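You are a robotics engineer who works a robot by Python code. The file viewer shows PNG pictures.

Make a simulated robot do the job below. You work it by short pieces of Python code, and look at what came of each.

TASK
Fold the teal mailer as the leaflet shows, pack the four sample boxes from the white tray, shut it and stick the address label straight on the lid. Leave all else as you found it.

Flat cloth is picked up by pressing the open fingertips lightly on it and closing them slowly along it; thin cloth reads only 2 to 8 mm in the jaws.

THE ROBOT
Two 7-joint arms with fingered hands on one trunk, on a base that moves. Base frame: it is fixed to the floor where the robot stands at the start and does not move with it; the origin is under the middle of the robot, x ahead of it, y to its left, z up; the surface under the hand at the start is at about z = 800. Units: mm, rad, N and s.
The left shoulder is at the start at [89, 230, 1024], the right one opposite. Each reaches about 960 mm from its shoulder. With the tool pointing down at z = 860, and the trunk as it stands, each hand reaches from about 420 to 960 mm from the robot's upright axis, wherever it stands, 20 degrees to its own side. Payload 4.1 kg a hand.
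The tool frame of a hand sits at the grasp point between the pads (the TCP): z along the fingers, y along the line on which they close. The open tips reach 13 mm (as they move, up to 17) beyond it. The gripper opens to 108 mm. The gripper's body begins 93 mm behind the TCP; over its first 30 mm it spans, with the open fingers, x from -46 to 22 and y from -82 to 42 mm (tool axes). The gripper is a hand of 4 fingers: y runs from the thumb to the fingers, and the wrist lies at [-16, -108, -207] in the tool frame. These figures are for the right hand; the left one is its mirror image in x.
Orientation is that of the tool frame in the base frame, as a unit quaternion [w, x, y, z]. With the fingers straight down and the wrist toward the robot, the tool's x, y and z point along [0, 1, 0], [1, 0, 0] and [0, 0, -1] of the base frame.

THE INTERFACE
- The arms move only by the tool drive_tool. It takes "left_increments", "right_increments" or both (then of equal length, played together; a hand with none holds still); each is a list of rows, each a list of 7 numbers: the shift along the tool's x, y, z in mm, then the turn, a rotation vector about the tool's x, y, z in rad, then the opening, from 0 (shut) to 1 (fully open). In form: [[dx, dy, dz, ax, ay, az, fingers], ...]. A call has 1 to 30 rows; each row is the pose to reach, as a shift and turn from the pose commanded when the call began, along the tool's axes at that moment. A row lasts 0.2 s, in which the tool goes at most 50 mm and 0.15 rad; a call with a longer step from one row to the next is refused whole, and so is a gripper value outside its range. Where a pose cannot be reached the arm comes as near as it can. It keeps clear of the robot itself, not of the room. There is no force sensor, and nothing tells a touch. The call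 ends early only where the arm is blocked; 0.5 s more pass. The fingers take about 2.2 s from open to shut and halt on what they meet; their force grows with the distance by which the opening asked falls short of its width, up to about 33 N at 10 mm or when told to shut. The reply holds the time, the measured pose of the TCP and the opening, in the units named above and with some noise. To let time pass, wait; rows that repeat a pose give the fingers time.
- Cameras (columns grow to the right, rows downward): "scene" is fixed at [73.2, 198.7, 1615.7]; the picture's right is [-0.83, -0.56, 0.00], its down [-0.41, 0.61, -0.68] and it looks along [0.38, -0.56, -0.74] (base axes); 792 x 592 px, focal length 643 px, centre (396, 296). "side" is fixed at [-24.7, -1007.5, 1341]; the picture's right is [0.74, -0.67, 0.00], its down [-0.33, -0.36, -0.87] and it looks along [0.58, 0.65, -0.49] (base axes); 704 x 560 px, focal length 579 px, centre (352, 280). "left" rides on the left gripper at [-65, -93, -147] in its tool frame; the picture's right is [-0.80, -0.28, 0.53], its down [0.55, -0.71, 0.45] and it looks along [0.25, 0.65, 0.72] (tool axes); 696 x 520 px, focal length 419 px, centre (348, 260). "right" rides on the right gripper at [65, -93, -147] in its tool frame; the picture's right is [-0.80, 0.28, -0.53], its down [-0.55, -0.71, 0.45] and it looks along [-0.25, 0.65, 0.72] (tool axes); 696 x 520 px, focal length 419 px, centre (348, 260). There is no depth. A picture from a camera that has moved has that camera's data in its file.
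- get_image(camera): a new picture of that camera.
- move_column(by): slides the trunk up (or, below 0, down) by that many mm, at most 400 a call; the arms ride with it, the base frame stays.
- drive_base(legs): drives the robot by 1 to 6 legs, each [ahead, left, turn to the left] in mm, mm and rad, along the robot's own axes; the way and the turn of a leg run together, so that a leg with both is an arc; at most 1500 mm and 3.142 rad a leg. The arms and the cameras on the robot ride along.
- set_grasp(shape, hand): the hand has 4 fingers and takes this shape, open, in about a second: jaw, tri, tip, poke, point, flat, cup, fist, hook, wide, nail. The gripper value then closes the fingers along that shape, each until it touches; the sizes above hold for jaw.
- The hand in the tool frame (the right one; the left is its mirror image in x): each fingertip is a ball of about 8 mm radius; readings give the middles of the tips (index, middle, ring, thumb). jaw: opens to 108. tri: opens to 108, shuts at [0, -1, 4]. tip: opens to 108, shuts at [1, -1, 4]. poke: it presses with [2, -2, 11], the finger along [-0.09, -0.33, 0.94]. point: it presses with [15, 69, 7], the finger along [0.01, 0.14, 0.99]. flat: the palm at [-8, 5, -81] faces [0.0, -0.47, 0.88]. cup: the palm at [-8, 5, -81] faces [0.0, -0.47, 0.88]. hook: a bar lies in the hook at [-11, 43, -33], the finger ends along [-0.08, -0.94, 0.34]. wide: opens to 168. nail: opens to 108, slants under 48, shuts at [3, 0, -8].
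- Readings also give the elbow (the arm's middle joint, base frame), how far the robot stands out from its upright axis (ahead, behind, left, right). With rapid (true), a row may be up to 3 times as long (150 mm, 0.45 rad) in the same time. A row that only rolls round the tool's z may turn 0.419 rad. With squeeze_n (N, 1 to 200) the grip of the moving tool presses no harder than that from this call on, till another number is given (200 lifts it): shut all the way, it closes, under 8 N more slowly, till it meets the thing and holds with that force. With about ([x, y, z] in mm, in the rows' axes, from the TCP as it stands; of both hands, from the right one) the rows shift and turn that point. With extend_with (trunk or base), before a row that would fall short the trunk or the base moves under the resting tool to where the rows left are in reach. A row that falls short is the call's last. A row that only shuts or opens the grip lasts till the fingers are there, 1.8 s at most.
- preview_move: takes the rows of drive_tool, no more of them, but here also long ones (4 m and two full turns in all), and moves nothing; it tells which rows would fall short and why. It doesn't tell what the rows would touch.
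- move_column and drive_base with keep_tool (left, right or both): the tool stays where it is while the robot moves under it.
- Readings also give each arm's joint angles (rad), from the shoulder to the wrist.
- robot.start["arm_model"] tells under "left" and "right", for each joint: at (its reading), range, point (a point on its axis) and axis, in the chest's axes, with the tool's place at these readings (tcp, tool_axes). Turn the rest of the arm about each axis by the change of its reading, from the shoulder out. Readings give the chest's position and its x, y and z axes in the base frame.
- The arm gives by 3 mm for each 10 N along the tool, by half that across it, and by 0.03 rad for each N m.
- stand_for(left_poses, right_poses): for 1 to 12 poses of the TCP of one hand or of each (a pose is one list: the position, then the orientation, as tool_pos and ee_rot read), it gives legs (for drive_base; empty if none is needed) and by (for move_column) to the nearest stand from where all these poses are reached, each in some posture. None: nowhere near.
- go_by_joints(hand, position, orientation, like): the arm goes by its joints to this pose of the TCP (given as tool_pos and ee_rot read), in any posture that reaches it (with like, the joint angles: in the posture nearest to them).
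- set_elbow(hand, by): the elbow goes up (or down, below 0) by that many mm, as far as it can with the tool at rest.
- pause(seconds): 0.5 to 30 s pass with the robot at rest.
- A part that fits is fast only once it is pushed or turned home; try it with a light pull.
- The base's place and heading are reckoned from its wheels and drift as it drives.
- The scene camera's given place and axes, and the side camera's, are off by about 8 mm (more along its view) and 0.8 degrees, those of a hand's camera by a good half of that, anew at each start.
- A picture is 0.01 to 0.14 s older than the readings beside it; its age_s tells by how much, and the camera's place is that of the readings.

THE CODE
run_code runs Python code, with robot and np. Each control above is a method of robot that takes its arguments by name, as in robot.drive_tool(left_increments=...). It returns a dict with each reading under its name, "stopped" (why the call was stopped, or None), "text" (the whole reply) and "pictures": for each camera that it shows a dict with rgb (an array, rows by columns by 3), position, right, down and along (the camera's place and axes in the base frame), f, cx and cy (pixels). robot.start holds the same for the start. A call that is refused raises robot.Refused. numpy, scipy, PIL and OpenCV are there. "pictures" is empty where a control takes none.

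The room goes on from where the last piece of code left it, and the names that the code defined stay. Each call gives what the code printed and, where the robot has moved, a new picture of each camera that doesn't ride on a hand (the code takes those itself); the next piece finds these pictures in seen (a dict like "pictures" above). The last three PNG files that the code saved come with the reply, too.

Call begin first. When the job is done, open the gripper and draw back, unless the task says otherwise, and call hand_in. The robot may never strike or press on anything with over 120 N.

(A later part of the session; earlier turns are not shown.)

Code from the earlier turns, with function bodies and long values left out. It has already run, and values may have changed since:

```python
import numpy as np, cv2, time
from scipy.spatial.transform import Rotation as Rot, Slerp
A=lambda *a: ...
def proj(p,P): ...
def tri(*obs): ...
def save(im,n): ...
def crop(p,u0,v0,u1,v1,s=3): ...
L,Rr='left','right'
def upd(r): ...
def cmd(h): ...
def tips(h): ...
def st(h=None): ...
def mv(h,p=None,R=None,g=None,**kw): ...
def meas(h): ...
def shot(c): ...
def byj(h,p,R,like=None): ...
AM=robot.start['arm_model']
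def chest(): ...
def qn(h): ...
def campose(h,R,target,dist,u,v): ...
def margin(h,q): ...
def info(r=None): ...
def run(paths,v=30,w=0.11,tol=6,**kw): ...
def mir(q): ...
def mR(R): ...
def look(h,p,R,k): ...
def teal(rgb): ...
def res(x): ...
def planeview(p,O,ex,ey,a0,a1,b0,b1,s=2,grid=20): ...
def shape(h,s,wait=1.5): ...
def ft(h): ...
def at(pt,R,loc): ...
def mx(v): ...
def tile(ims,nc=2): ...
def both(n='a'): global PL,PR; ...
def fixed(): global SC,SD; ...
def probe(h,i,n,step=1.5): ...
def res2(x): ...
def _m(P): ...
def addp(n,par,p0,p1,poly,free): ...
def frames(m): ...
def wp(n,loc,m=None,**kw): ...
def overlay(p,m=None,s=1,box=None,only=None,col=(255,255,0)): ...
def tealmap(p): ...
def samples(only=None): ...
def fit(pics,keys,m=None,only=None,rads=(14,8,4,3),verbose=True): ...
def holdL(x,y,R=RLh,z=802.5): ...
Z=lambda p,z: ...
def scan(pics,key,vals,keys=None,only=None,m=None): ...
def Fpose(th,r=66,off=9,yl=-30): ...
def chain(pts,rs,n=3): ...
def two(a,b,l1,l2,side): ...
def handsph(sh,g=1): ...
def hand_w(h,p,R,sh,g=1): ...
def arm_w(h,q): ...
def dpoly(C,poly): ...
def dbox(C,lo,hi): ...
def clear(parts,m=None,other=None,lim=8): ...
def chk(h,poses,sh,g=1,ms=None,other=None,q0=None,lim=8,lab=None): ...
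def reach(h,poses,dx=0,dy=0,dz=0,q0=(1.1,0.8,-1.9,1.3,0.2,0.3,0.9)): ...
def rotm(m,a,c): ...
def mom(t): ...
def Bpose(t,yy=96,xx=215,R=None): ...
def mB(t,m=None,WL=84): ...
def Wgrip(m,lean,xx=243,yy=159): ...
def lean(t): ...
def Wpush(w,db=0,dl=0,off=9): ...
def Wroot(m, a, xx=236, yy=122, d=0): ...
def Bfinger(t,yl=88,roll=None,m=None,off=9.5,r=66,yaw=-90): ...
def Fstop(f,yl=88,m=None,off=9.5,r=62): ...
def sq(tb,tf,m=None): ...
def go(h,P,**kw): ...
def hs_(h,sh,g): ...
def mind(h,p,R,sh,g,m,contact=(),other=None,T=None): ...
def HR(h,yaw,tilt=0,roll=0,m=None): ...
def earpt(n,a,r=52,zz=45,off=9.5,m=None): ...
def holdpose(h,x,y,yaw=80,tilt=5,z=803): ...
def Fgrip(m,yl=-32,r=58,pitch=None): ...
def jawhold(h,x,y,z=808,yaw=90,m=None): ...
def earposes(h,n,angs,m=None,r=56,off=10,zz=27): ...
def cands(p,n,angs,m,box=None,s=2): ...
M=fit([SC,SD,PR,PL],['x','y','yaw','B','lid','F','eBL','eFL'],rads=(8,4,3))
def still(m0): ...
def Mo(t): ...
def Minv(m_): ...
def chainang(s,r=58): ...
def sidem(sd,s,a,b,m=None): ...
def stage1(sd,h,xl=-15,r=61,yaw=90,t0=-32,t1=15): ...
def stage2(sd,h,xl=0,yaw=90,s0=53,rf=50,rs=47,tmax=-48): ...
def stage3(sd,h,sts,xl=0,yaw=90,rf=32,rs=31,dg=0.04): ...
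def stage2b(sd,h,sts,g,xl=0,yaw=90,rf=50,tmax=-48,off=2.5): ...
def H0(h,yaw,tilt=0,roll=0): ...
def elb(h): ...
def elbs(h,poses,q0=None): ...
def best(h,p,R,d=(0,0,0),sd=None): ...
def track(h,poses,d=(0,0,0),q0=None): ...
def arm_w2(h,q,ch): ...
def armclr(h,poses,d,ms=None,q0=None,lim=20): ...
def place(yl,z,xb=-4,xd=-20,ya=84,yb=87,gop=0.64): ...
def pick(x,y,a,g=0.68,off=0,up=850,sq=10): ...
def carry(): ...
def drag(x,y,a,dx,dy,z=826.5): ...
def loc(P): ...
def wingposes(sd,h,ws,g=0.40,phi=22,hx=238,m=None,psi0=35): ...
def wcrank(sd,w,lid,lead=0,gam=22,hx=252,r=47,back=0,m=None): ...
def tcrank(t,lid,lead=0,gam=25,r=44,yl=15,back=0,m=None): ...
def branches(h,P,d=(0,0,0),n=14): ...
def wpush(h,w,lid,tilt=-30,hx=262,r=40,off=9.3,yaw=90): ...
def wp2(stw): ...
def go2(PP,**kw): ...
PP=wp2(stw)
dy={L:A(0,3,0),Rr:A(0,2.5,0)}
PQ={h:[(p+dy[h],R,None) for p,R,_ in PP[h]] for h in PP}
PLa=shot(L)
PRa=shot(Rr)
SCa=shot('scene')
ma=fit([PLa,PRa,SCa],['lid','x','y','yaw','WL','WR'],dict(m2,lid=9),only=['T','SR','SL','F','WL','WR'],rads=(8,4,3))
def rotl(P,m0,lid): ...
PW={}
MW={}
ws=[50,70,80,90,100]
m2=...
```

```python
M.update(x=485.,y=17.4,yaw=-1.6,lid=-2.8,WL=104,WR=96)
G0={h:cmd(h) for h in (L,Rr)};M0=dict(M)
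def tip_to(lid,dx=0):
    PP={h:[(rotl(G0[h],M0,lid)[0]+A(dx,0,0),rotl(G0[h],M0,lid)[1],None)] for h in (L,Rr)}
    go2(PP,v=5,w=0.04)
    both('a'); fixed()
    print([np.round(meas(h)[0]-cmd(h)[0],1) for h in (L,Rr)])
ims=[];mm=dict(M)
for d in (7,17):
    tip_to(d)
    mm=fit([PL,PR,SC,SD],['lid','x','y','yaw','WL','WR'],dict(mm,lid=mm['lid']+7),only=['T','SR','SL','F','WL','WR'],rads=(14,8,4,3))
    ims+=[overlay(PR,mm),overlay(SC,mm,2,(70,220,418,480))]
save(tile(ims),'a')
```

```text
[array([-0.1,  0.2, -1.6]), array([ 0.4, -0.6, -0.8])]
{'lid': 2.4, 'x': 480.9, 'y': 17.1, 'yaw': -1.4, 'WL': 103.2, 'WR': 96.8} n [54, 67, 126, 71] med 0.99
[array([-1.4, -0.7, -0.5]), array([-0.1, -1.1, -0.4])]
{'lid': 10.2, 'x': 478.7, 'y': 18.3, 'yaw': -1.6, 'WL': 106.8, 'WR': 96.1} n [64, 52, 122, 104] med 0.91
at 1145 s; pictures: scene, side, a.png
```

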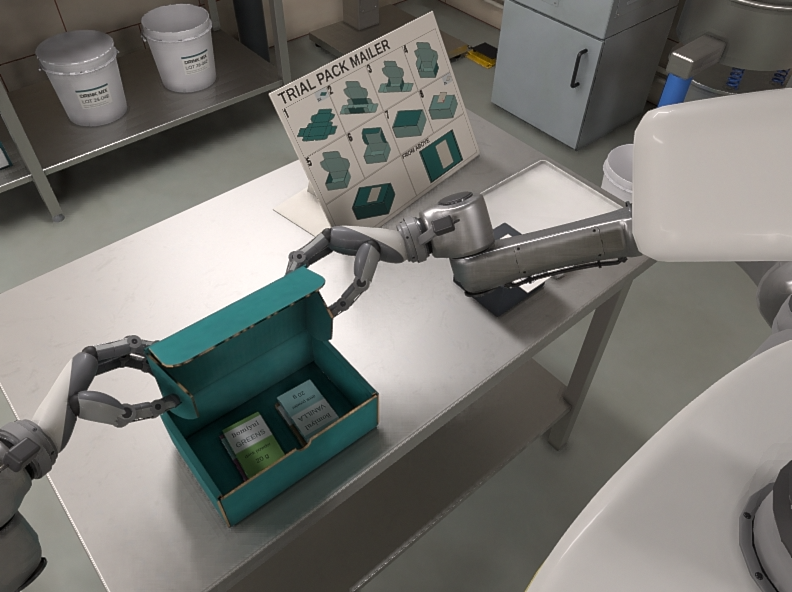

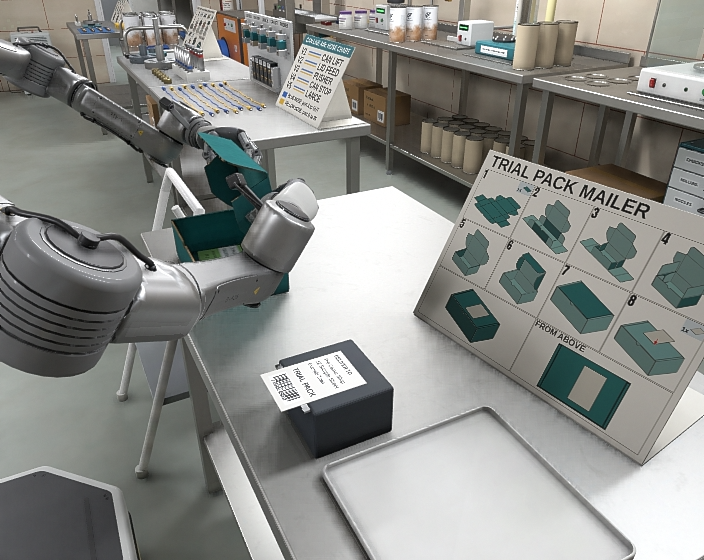

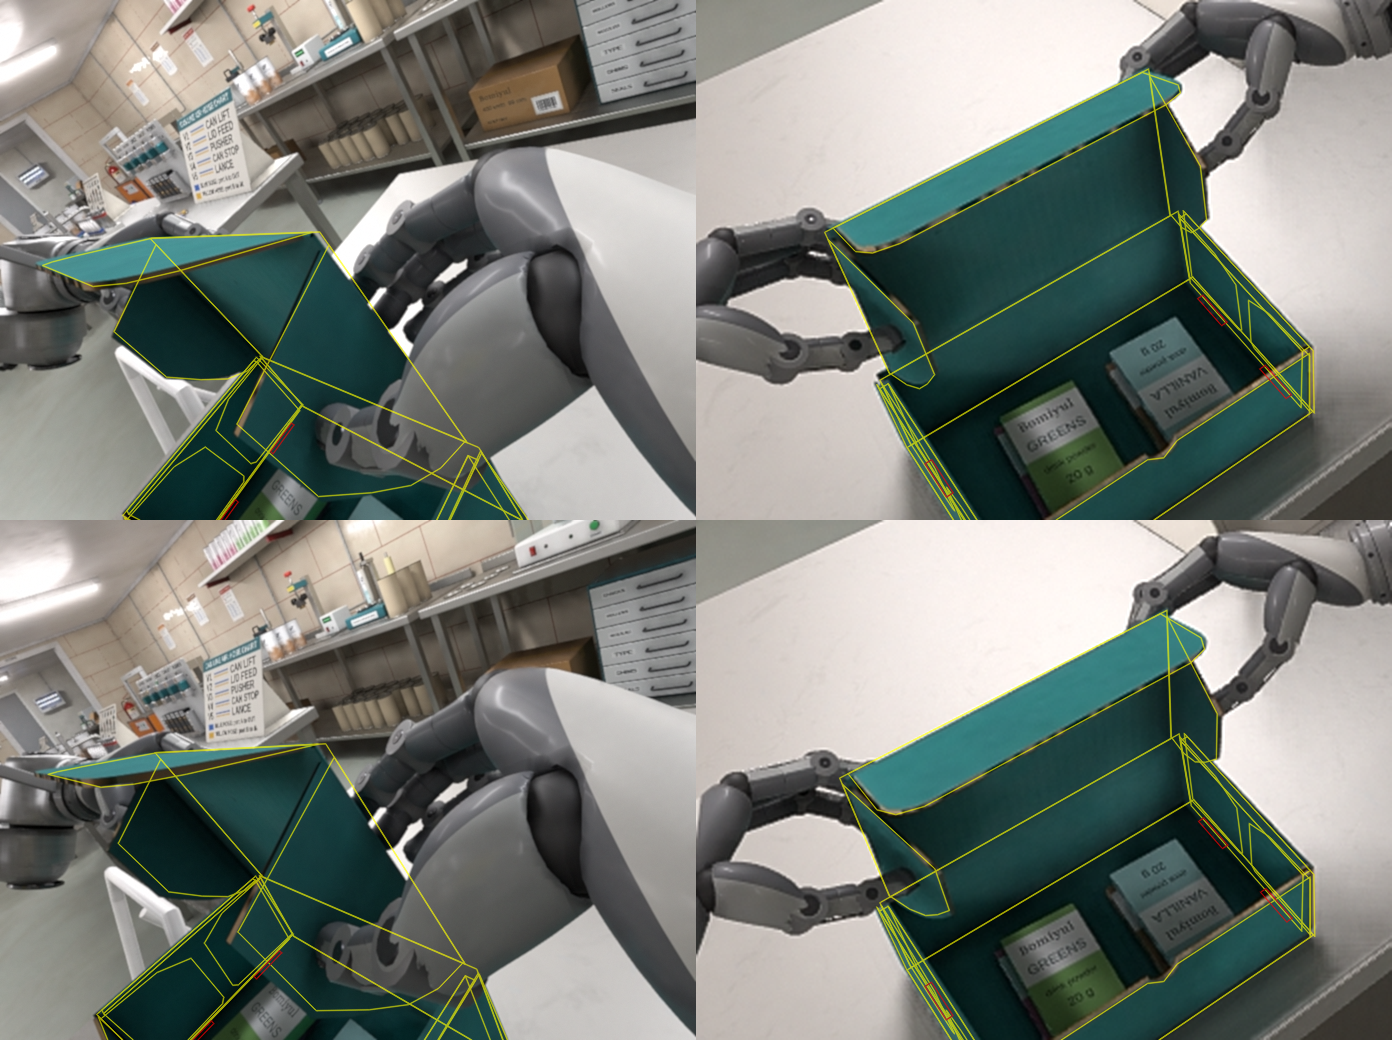

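```python
ims=[]
for d in (29,42):
    tip_to(d,dx=-2)
    mm=fit([PL,PR,SC,SD],['lid','x','y','yaw'],dict(mm,lid=mm['lid']+12),only=['T','SR','SL','F','WL','WR'],rads=(14,8,4,3))
    ims+=[overlay(PR,mm),overlay(SC,mm,2,(70,280,418,540))]
save(tile(ims),'a')
```

```text
[array([-0.8,  0.3, -0.7]), array([1.1, 0.6, 0.1])]
{'lid': 19.1, 'x': 476.8, 'y': 17.8, 'yaw': -1.2} n [55, 62, 88, 79] med 0.90
[array([ 0.8,  0.3, -1. ]), array([-0. ,  0.2, -1. ])]
{'lid': 32.2, 'x': 474.6, 'y': 18.6, 'yaw': -0.7} n [73, 28, 82, 86] med 1.06
at 1149 s; pictures: scene, side, a.png
```

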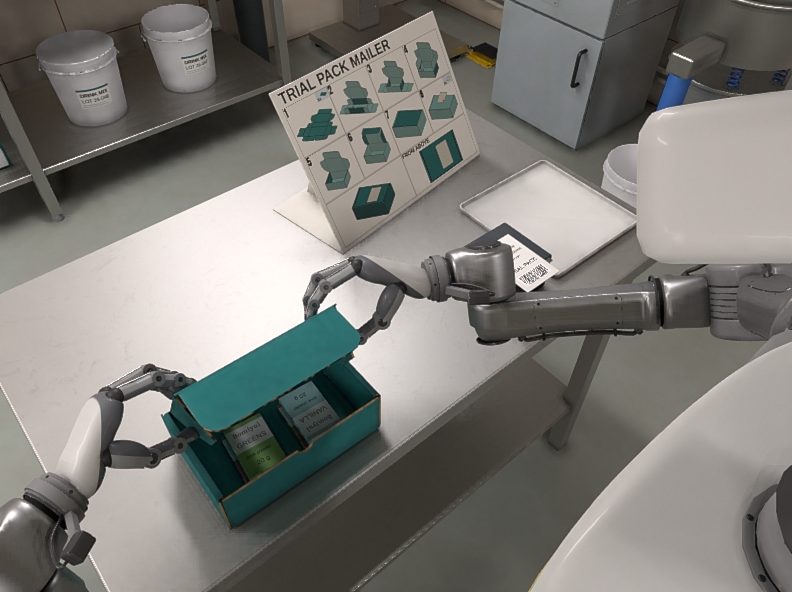

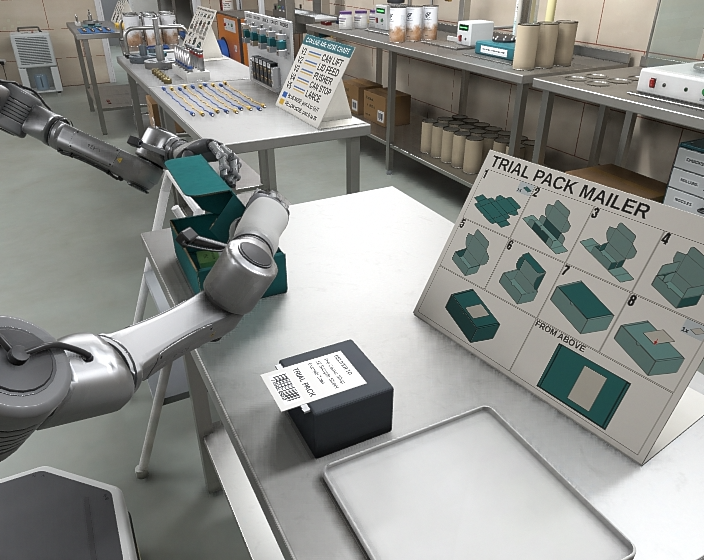

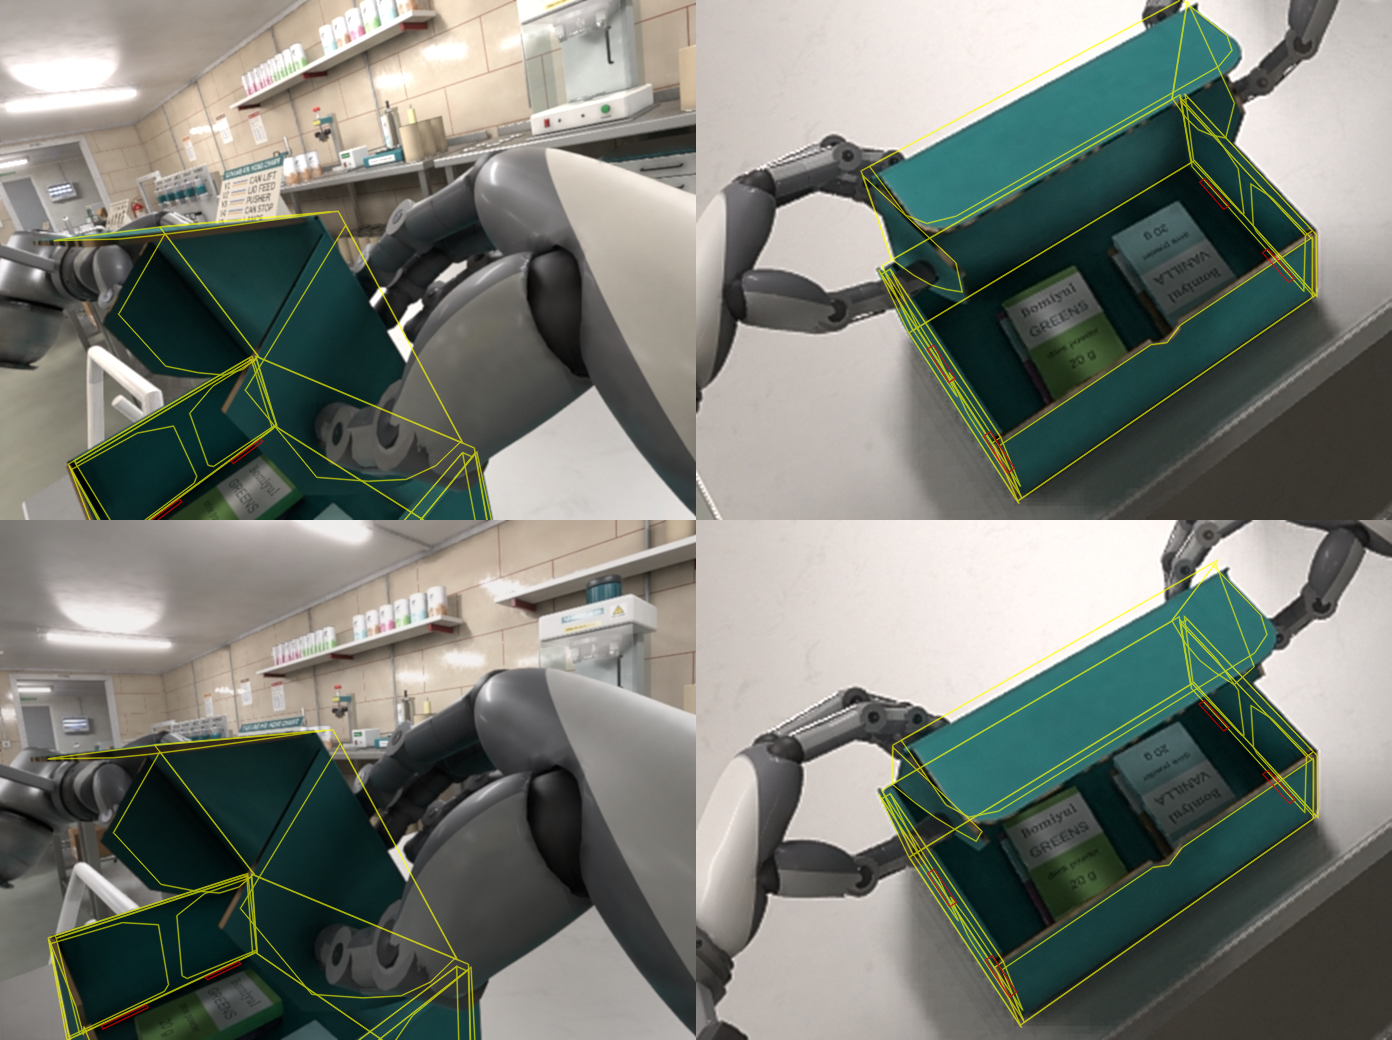

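```python
def swing(P,h,m0,lid,ang):
    p,R,_=rotl(P,m0,lid);Rl=frames(dict(m0,lid=lid))['lid'][0];mxs=-1 if h==L else 1
    c=p+R@A(9*mxs,29.1,4);D=Rot.from_rotvec(Rl[:,0]*np.radians(ang)*(-1 if h==L else 1)).as_matrix()
    return (c+D@(p-c)+A(-4,0,0),D@R,None)
sq=[(55,0),(56,12),(57,25),(64,25),(72,25)]
PS={h:[swing(G0[h],h,M0,d,a) for d,a in sq] for h in (L,Rr)}
for h in (L,Rr):
    chk(h,PS[h],'jaw',0.4,ms=[dict(mm,x=479,lid=d-2,WL=90,WR=90) for d,a in sq],lim=16,lab=sq)
    print([np.round(loc(p+R@A(0,-29,3))) for p,R,_ in PS[h]])
```

```text
(55, 0) ik0 mg0.87 t/WL:-9 i/lid:3 m/lid:6 r/lid:10 r/WL:12 m/WL:14 t/NL:16
(56, 12) ik0 mg0.89 t/WL:1 i/lid:3 m/lid:7 r/lid:13 r/WL:15 m/WL:16
(57, 25) ik0 mg0.92 i/lid:3 m/lid:8 t/WL:11
(64, 25) ik0 mg0.89 i/lid:2 m/lid:8 t/WL:11 t/SL:16 t/NL:16 r/lid:16
(72, 25) ik0 mg0.88 i/lid:2 t/SL:5 t/NL:5 m/lid:8 t/IL:10 t/WL:11 r/lid:15
[array([-24., 110., 106.]), array([-21., 121., 109.]), array([-16., 131., 114.]), array([-20., 131., 103.]), array([-23., 131.,  89.])]
(55, 0) ik0 mg0.86 t/WR:-6 i/lid:1 m/lid:4 r/lid:8 r/WR:8 m/WR:10 i/WR:13 t/IR:16 t/NR:16
(56, 12) ik0 mg0.87 i/lid:1 t/WR:4 m/lid:5 r/lid:11 m/WR:12 r/WR:12 i/WR:14
(57, 25) ik0 mg0.89 i/lid:1 m/lid:6 m/WR:13 t/WR:14 r/lid:14 i/WR:14 r/WR:16
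(64, 25) ik0 mg0.87 i/lid:1 m/lid:6 m/WR:13 t/WR:14 r/lid:14 i/WR:15 r/WR:16
(72, 25) ik0 mg0.86 i/lid:1 m/lid:6 t/SR:7 t/NR:7 t/IR:12 m/WR:13 t/WR:14 r/lid:14 i/WR:15 r/WR:16
[array([ -24., -111.,  106.]), array([ -21., -122.,  109.]), array([ -17., -132.,  114.]), array([ -20., -132.,  103.]), array([ -23., -132.,   89.])]
at 1149 s; pictures: none, as the robot has not moved
```

```python
go2({h:PS[h][:3] for h in PS},v=5,w=0.04); both('a'); fixed(); ims=[PR['rgb'],crop(SC,70,280,418,540,2)]
print([np.round(meas(h)[0]-cmd(h)[0],1) for h in (L,Rr)])
go2({h:PS[h][3:] for h in PS},v=5,w=0.04); both('a'); fixed(); st()
mm=fit([PL,PR,SC,SD],['lid','x','y','yaw','T'],dict(mm,lid=68,WL=89,WR=89,x=477),only=['T','SR','SL','F','WL','WR'],rads=(14,8,4,3))
ims+=[overlay(PR,mm),overlay(SC,mm,2,(70,280,418,540))]
save(tile(ims),'a')
```

```text
[array([ 0.7, -0.8, -1.1]), array([ 2.2,  0.6, -0.7])]
left pos [473.4 129.3 909.9] err [ 0.8 -0.7 -0.6] aerr 0.006 gap 43.3 q [0.52, 0.98, -1.04, 1.63, -0.3, 0.61, 1.23] t 1155.0
right pos [466.4 -95.6 911. ] err [ 0.1 -0.3  0.5] aerr 0.004 gap 42.9 q [0.46, 0.92, -0.96, 1.66, -0.45, 0.53, 1.35] t 1155.0
{'lid': 72.2, 'x': 471.6, 'y': 16.7, 'yaw': -1.0, 'T': 50.5} n [45, 51, 73, 49] med 0.54
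at 1155 s; pictures: scene, side, a.png
```

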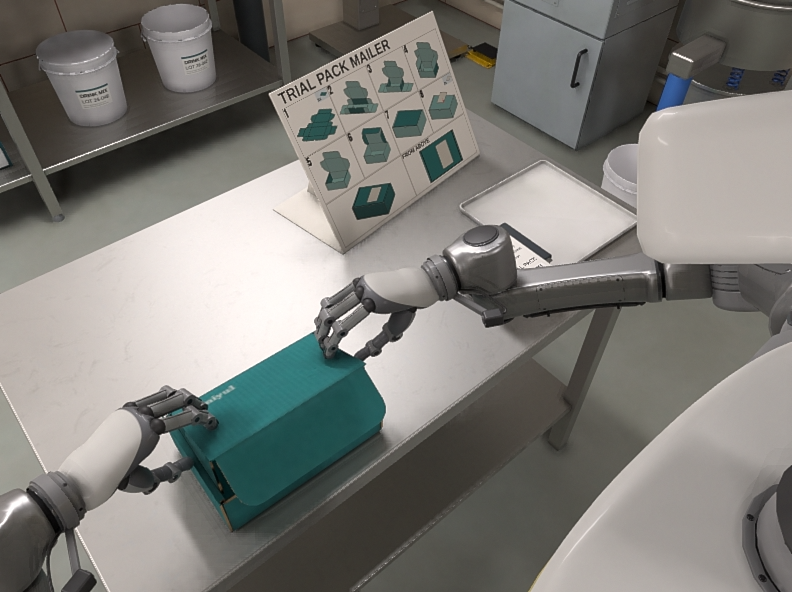

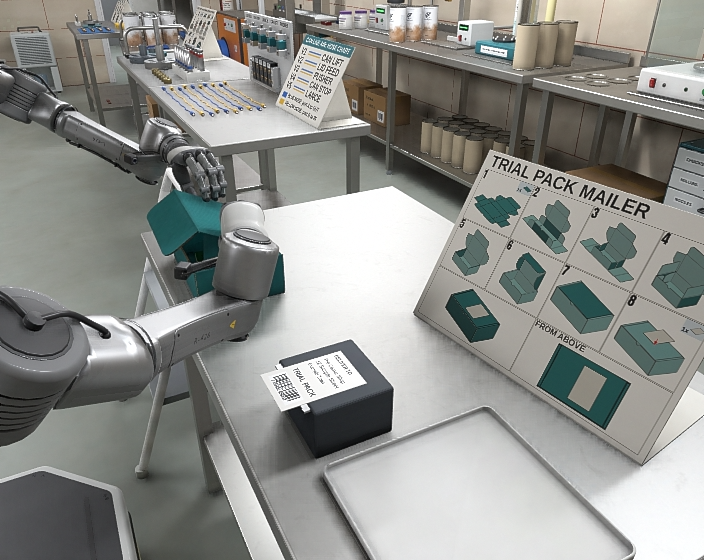

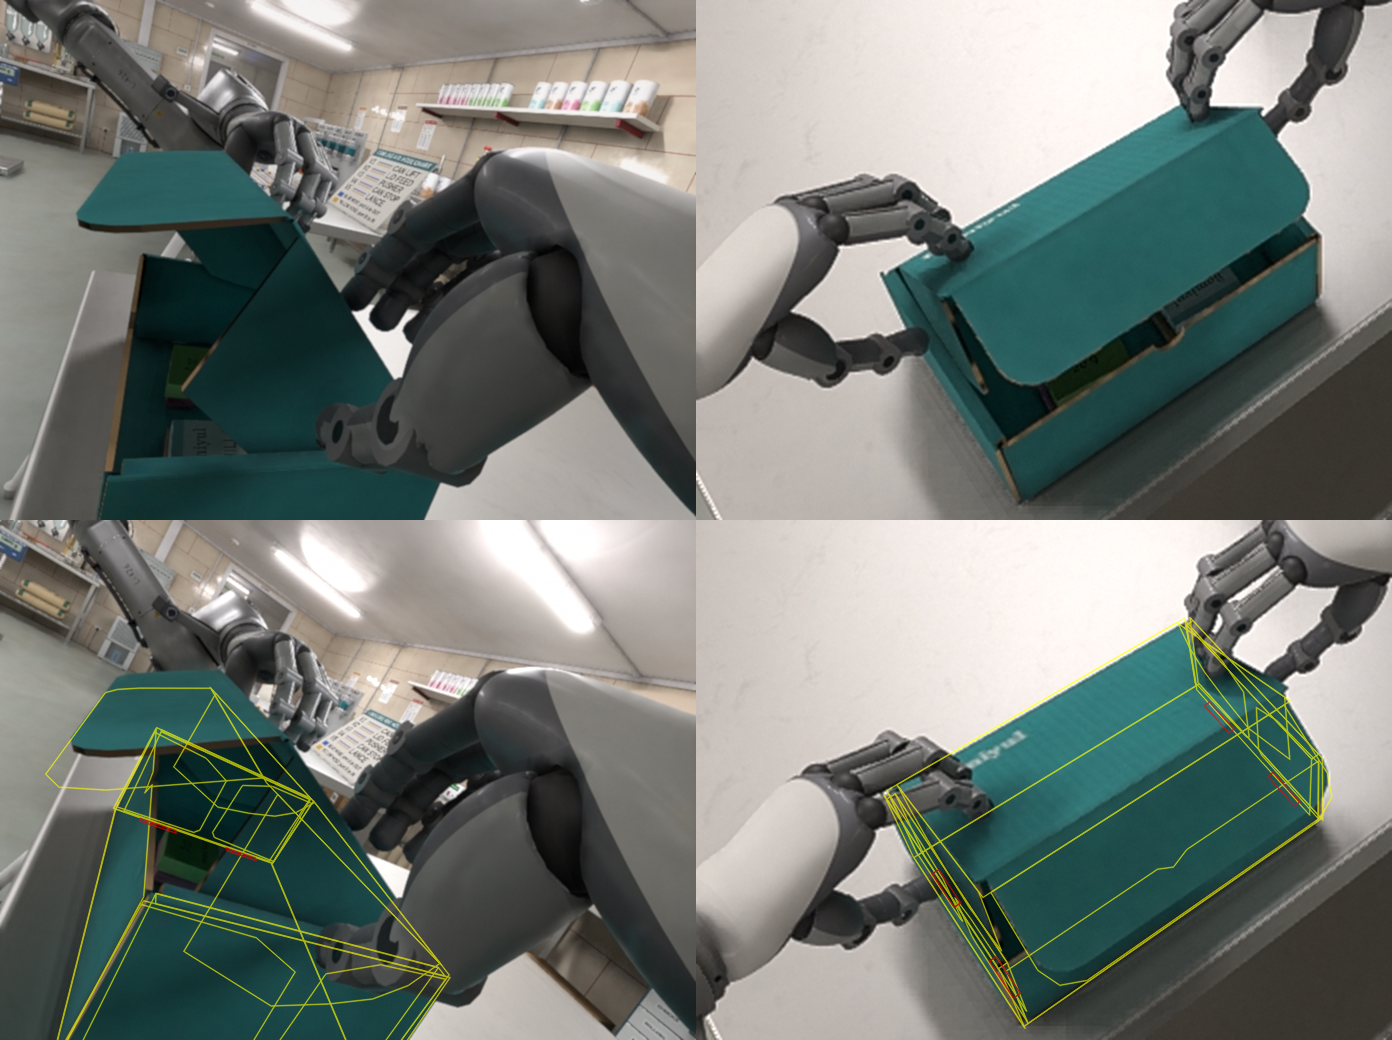

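```python
mm=fit([PL,PR,SC,SD],['lid','x','y','yaw'],dict(mm,lid=63,T=62.5),only=['T','SR','SL','F'],rads=(8,4,3))
PS2={h:[swing(G0[h],h,M0,d,27) for d in (79,70,62,54,46)] for h in (L,Rr)}
go2({h:PS2[h][:1] for h in PS},v=5,w=0.04); both('a'); fixed(); st()
mm=fit([PL,PR,SC,SD],['lid','x','y','yaw'],dict(mm,lid=mm['lid']+7),only=['T','SR','SL','F'],rads=(8,4,3))
ims=[overlay(PR,mm),overlay(SC,mm,2,(70,280,418,540))]
go2({h:PS2[h][1:] for h in PS},v=4,w=0.03); both('a'); fixed()
best_=None
for l0 in (42,48,54,60):
    t=fit([PL,PR,SC,SD],['lid'],dict(mm,lid=l0),only=['T'],rads=(8,4,3))
ims+=[PR['rgb'],crop(SC,70,280,418,540,2)]
save(tile(ims),'a')
```

```text
{'lid': 63.2, 'x': 471.6, 'y': 19.1, 'yaw': -1.1} n [41, 36, 39, 38] med 0.84
left pos [468.5 130.8 899.8] err [-1.1  0.2 -0.2] aerr 0.005 gap 43.7 q [0.47, 0.97, -1.0, 1.65, -0.35, 0.59, 1.12] t 1156.3
right pos [462.6 -96.  899.7] err [-0.6 -0.3 -0.2] aerr 0.007 gap 41.4 q [0.41, 0.9, -0.92, 1.67, -0.5, 0.53, 1.23] t 1156.3
{'lid': 70.6, 'x': 472.3, 'y': 17.8, 'yaw': -2.1} n [35, 31, 33, 30] med 0.93
{'lid': 48.7} n [3, 4, 10, 0] med 2.22
{'lid': 52.3} n [3, 4, 14, 2] med 1.53
{'lid': 54.9} n [16, 14, 14, 21] med 1.01
{'lid': 54.9} n [13, 14, 14, 22] med 0.76
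at 1162 s; pictures: scene, side, a.png
```

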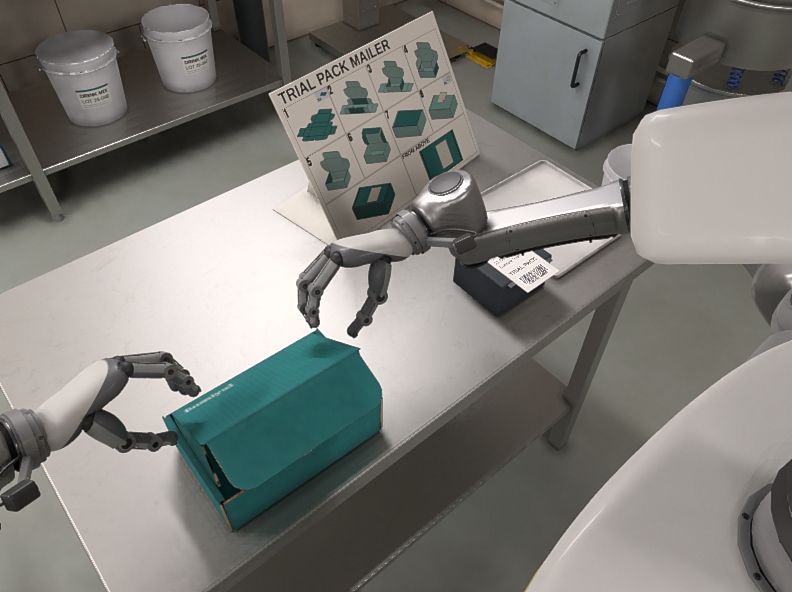

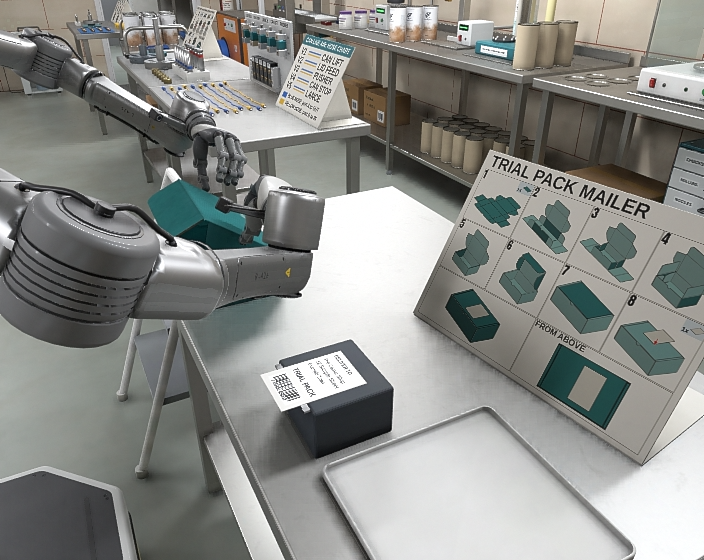

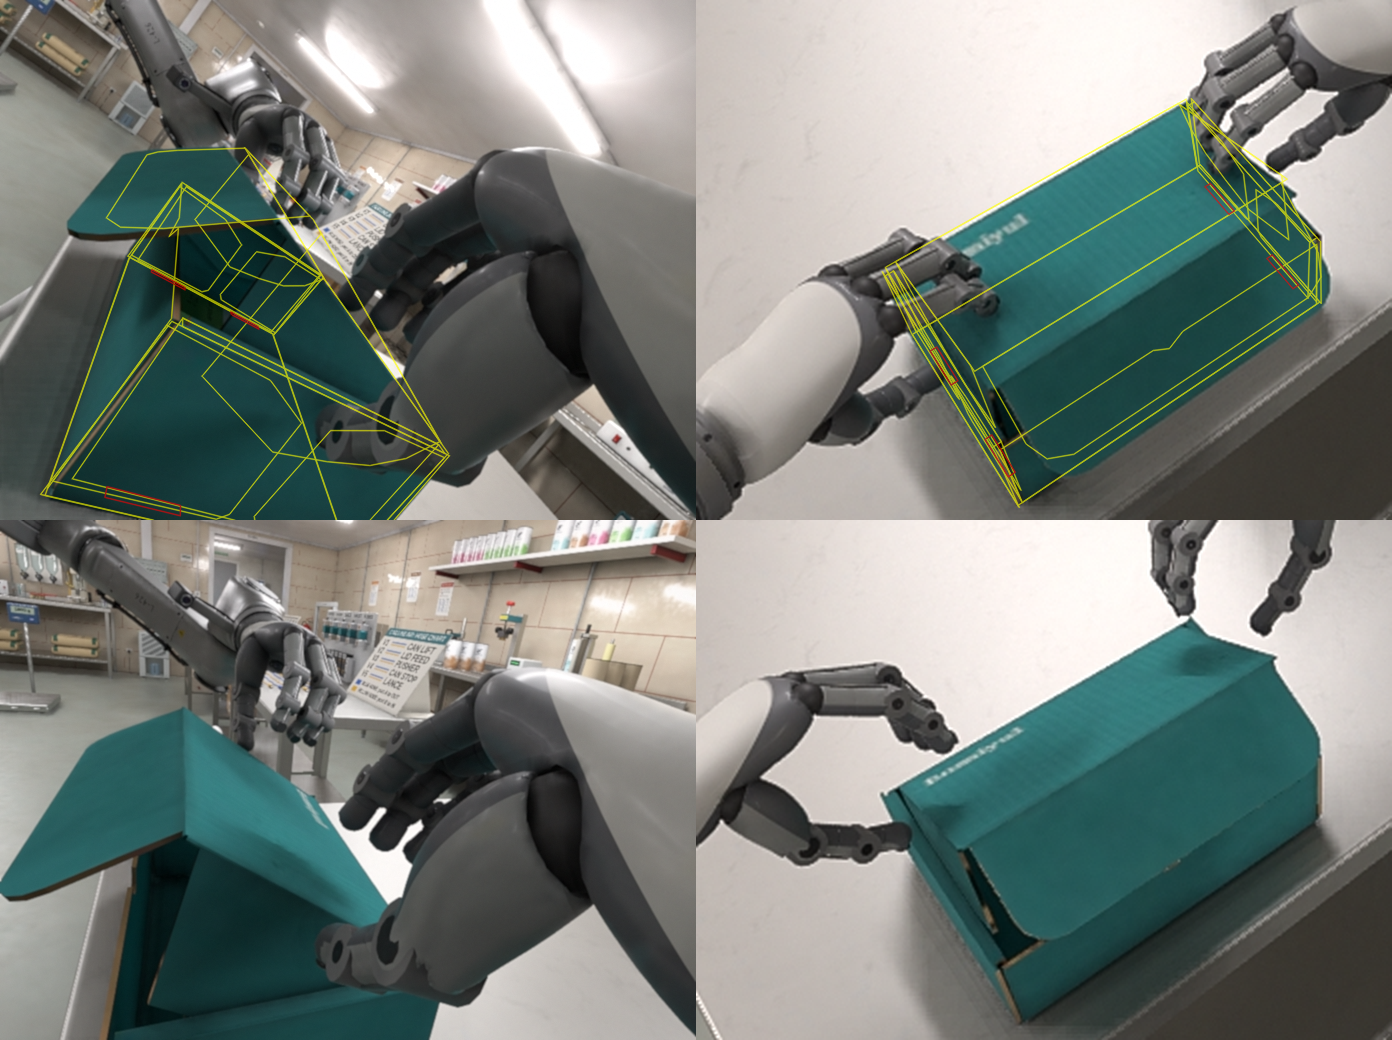

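```python
import inspect
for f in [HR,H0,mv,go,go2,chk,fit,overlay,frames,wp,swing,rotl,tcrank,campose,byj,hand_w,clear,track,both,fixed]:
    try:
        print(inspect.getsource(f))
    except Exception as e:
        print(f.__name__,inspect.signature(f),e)
print(M); print(mm)
info()
```

```text
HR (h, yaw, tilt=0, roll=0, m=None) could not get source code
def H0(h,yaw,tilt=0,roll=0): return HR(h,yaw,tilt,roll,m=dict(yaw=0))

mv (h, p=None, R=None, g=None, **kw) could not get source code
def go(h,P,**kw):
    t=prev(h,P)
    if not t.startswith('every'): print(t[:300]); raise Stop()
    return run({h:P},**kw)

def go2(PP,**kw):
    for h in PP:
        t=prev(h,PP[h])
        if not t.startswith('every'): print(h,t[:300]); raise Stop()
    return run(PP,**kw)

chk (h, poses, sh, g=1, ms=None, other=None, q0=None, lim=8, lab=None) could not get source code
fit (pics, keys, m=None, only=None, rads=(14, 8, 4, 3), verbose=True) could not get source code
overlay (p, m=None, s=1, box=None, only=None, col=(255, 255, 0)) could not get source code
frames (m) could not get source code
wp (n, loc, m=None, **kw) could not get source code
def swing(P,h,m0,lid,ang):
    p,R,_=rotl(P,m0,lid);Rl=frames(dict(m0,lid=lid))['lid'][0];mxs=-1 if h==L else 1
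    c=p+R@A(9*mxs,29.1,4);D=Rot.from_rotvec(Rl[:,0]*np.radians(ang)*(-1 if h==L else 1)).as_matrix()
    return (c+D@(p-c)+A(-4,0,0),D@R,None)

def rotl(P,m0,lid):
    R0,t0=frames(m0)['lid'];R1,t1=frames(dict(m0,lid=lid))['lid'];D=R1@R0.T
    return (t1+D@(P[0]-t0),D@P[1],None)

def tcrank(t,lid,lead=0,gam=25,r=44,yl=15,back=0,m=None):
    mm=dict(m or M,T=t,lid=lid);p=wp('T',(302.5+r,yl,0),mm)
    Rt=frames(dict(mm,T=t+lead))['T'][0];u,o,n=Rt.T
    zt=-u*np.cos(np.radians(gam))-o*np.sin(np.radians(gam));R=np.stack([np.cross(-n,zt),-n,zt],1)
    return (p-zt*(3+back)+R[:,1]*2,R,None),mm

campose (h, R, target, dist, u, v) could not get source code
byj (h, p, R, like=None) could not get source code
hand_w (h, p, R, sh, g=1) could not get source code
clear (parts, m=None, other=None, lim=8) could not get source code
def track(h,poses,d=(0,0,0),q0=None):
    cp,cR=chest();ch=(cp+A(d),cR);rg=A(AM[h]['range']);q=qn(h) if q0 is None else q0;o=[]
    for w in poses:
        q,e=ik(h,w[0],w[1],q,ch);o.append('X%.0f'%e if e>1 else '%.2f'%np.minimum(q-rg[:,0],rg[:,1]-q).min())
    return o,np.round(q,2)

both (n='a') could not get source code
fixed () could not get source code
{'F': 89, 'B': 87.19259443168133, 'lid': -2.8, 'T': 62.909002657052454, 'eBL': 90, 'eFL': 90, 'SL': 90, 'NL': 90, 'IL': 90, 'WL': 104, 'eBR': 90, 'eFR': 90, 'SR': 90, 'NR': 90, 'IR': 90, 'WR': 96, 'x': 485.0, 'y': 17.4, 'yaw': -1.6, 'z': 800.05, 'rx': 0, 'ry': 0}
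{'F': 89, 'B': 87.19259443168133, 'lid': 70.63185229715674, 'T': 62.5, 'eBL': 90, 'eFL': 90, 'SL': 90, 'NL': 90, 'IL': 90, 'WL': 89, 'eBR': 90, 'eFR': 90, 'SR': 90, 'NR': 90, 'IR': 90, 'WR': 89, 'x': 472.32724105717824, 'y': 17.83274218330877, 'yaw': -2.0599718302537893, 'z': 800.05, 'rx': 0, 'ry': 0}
at 1162 s; pictures: none, as the robot has not moved
```

```python
for h in (L,Rr):
    p,R=meas(h)[:2]
    print(h,np.round(p,1),np.round(R,2).tolist(),np.round(qn(h),2))
    print(np.round(tips(h),0))
print(chest())
fixed(); both('a')
m=dict(mm,lid=56,T=62.5)
m=fit([SC,SD],['x','y','yaw','lid','T'],m,only=['T','SR','SL','F'])
print({k:round(m[k],1) for k in ['x','y','yaw','lid','T','F','B']})
a=overlay(SC,m,2); b=overlay(SD,m,2)
print(type(a))
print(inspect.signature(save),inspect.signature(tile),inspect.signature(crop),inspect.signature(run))
```

```text
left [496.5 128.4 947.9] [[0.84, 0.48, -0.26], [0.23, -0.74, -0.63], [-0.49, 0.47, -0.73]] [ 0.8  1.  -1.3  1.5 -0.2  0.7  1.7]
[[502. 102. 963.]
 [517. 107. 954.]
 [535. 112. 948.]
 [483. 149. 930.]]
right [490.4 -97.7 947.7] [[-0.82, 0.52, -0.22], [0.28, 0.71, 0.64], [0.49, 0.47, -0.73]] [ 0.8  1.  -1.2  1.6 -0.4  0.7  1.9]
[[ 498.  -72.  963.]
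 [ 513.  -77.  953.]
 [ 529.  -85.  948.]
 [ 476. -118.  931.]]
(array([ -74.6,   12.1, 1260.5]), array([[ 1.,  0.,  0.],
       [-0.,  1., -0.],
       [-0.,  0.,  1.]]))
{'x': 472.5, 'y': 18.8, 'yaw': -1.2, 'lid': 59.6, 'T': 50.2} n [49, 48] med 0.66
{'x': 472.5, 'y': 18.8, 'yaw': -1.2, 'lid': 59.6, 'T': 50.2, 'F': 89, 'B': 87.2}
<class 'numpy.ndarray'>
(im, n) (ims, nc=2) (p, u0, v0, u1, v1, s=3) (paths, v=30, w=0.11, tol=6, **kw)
at 1162 s; pictures: a.png
```

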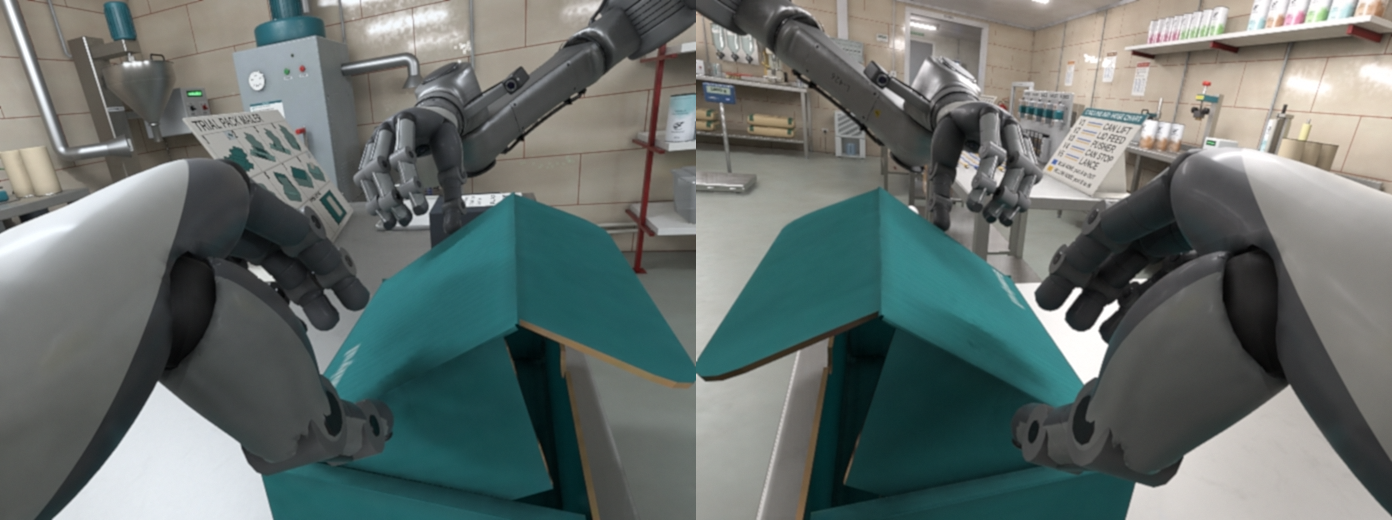

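```python
m=fit([SC,SD,PL,PR],['x','y','yaw','lid','T'],dict(m,T=60,lid=57),only=['T','SR','SL','F','lid'])
print({k:round(m[k],1) for k in ['x','y','yaw','lid','T','F','B']})
save(tile([overlay(PL,m,1),overlay(PR,m,1)]),'a')
u,v=proj(SC,A(472,18,900))[:2]; u2,v2=proj(SD,A(472,18,900))[:2]
print(u,v,u2,v2)
save(tile([overlay(SC,m,4,(int(u-100),int(v-90),int(u+100),int(v+90))),overlay(SD,m,4,(int(u2-100),int(v2-90),int(u2+100),int(v2+90)))]),'b')
for n in ['lid','T']:
    print(n,np.round(frames(m)[n][0],2).tolist(),np.round(frames(m)[n][1],1))
print([ (x,np.round(loc(wp('T',(x,0,0),m)),1)) for x in (302.5,374.5)])
```

```text
{'x': 474.8, 'y': 18.2, 'yaw': -1.1, 'lid': 60.5, 'T': 48.2} n [52, 46, 56, 57] med 0.54
{'x': 474.8, 'y': 18.2, 'yaw': -1.1, 'lid': 60.5, 'T': 48.2, 'F': 89, 'B': 87.2}
271.9242983773588 399.60326585360957 219.73194005751083 225.64100204330475
lid [[-0.84, 0.02, -0.53], [0.02, 1.0, 0.01], [0.53, 0.0, -0.85]] [686.1  14.  795.6]
T [[-0.96, 0.02, 0.27], [0.02, 1.0, -0.01], [-0.27, 0.0, -0.96]] [ 721.4   13.3 1040.1]
[(302.5, array([-54.5,   0.1, 157.3])), (374.5, array([-123.8,   -0.5,  137.6]))]
at 1162 s; pictures: a.png, b.png
```

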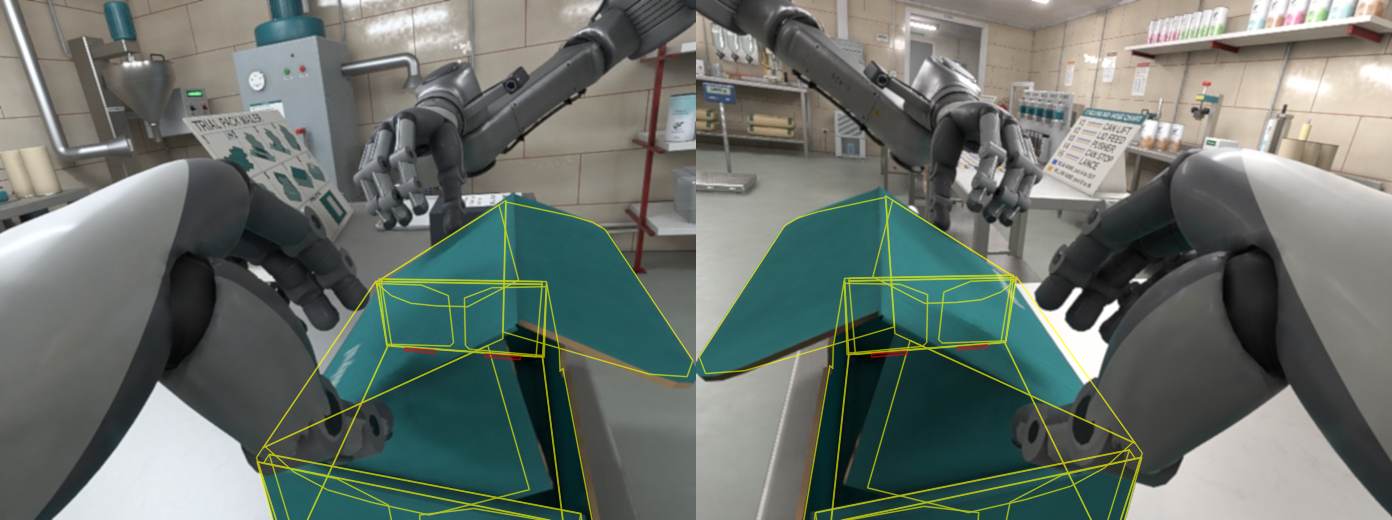

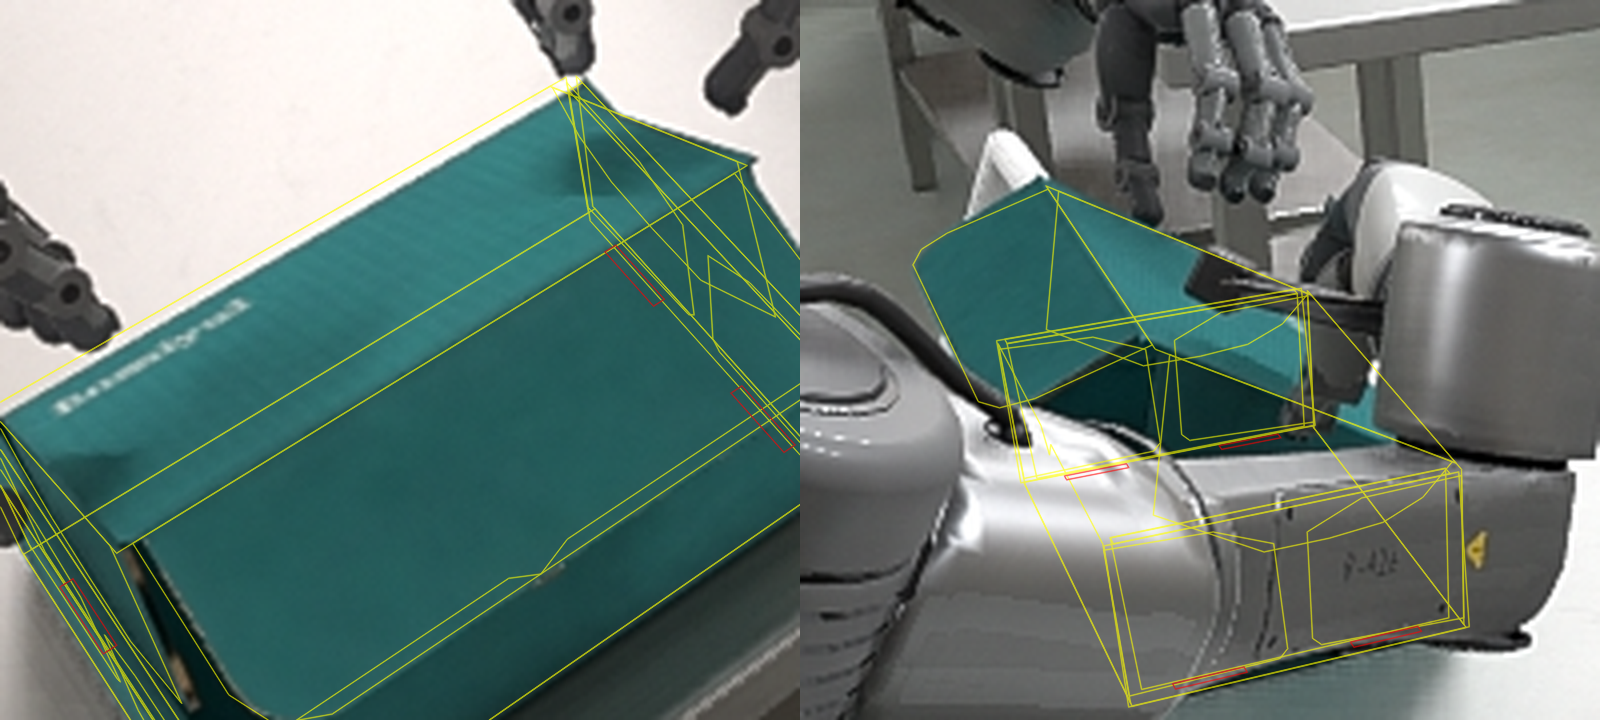

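```python
M.update(m)
cl=tri((PL,520,321),(PR,185,189)); cr=tri((PL,514,193),(PR,184,314))
print(cl,cr)
for c in (cl,cr):
    P=c[0] if isinstance(c,tuple) else c
    l=loc(P); print(np.round(l,1), np.degrees(np.arctan2(80-l[0],l[2]-78.5)), np.hypot(80-l[0],l[2]-78.5))
print(np.round(loc(wp('lid',(155,0,0))),1))
save(tile([crop(PL,400,150,696,420,3),crop(PR,0,150,296,420,3)]),'a')
```

```text
(array([427.8, 125.9, 963.5]), [3.7, 1.7]) (array([422.7, -87.6, 964.1]), [0.7, 1.6])
[-49.1 106.8 163.5] 56.65284721978139 154.58444294265797
[ -50.  -106.8  164.1] 56.64725234838203 155.65897668366776
[80.3  0.  78.4]
at 1162 s; pictures: a.png
```

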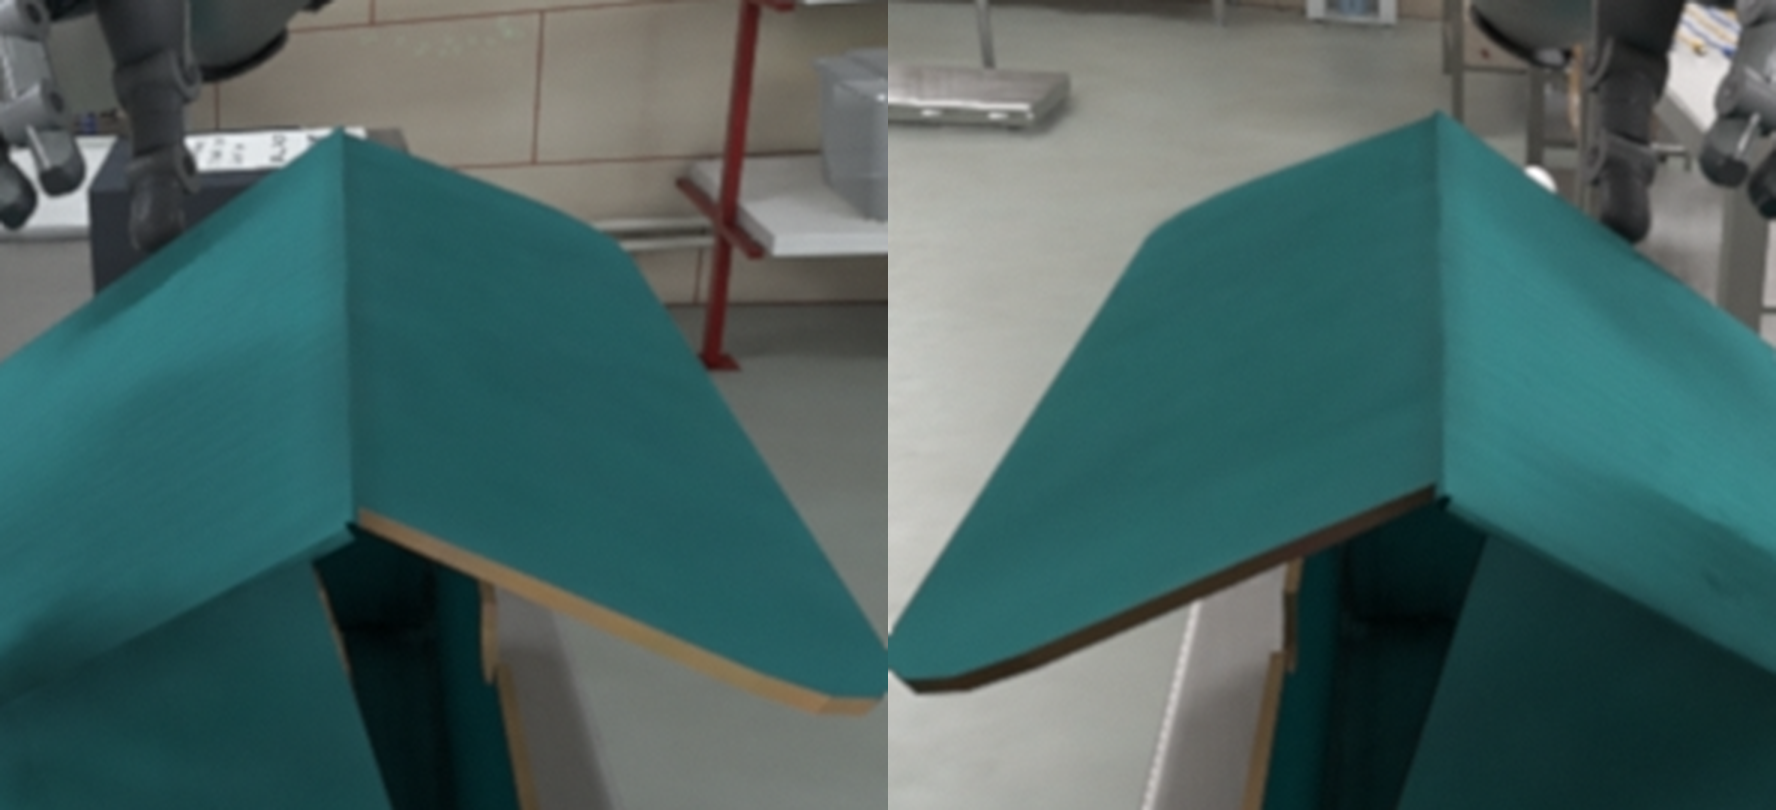

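```python
print(np.round(H0(Rr,0,0),2),np.round(H0(Rr,0,-20),2),np.round(H0(L,90,0),2),np.round(H0(L,90,0,20),2),np.round(H0(Rr,90,0,20),2),sep='\n')
print(AM[L]['range'])
```

```text
[[ 0.  1.  0.]
 [ 1.  0.  0.]
 [ 0.  0. -1.]]
[[ 0.   0.9  0.3]
 [ 1.   0.   0. ]
 [ 0.   0.3 -0.9]]
[[ 1.  0.  0.]
 [ 0. -1.  0.]
 [ 0.  0. -1.]]
[[ 0.9  0.  -0.3]
 [ 0.  -1.  -0. ]
 [-0.3  0.  -0.9]]
[[-0.9  0.  -0.3]
 [ 0.   1.   0. ]
 [ 0.3  0.  -0.9]]
[[-1.15192, 2.96706], [-0.40143, 2.56563], [-2.56563, 2.56563], [0.03491, 2.51327], [-2.86234, 2.86234], [-2.00713, 2.00713], [-3.00197, 3.00197]]
at 1162 s; pictures: none, as the robot has not moved
```

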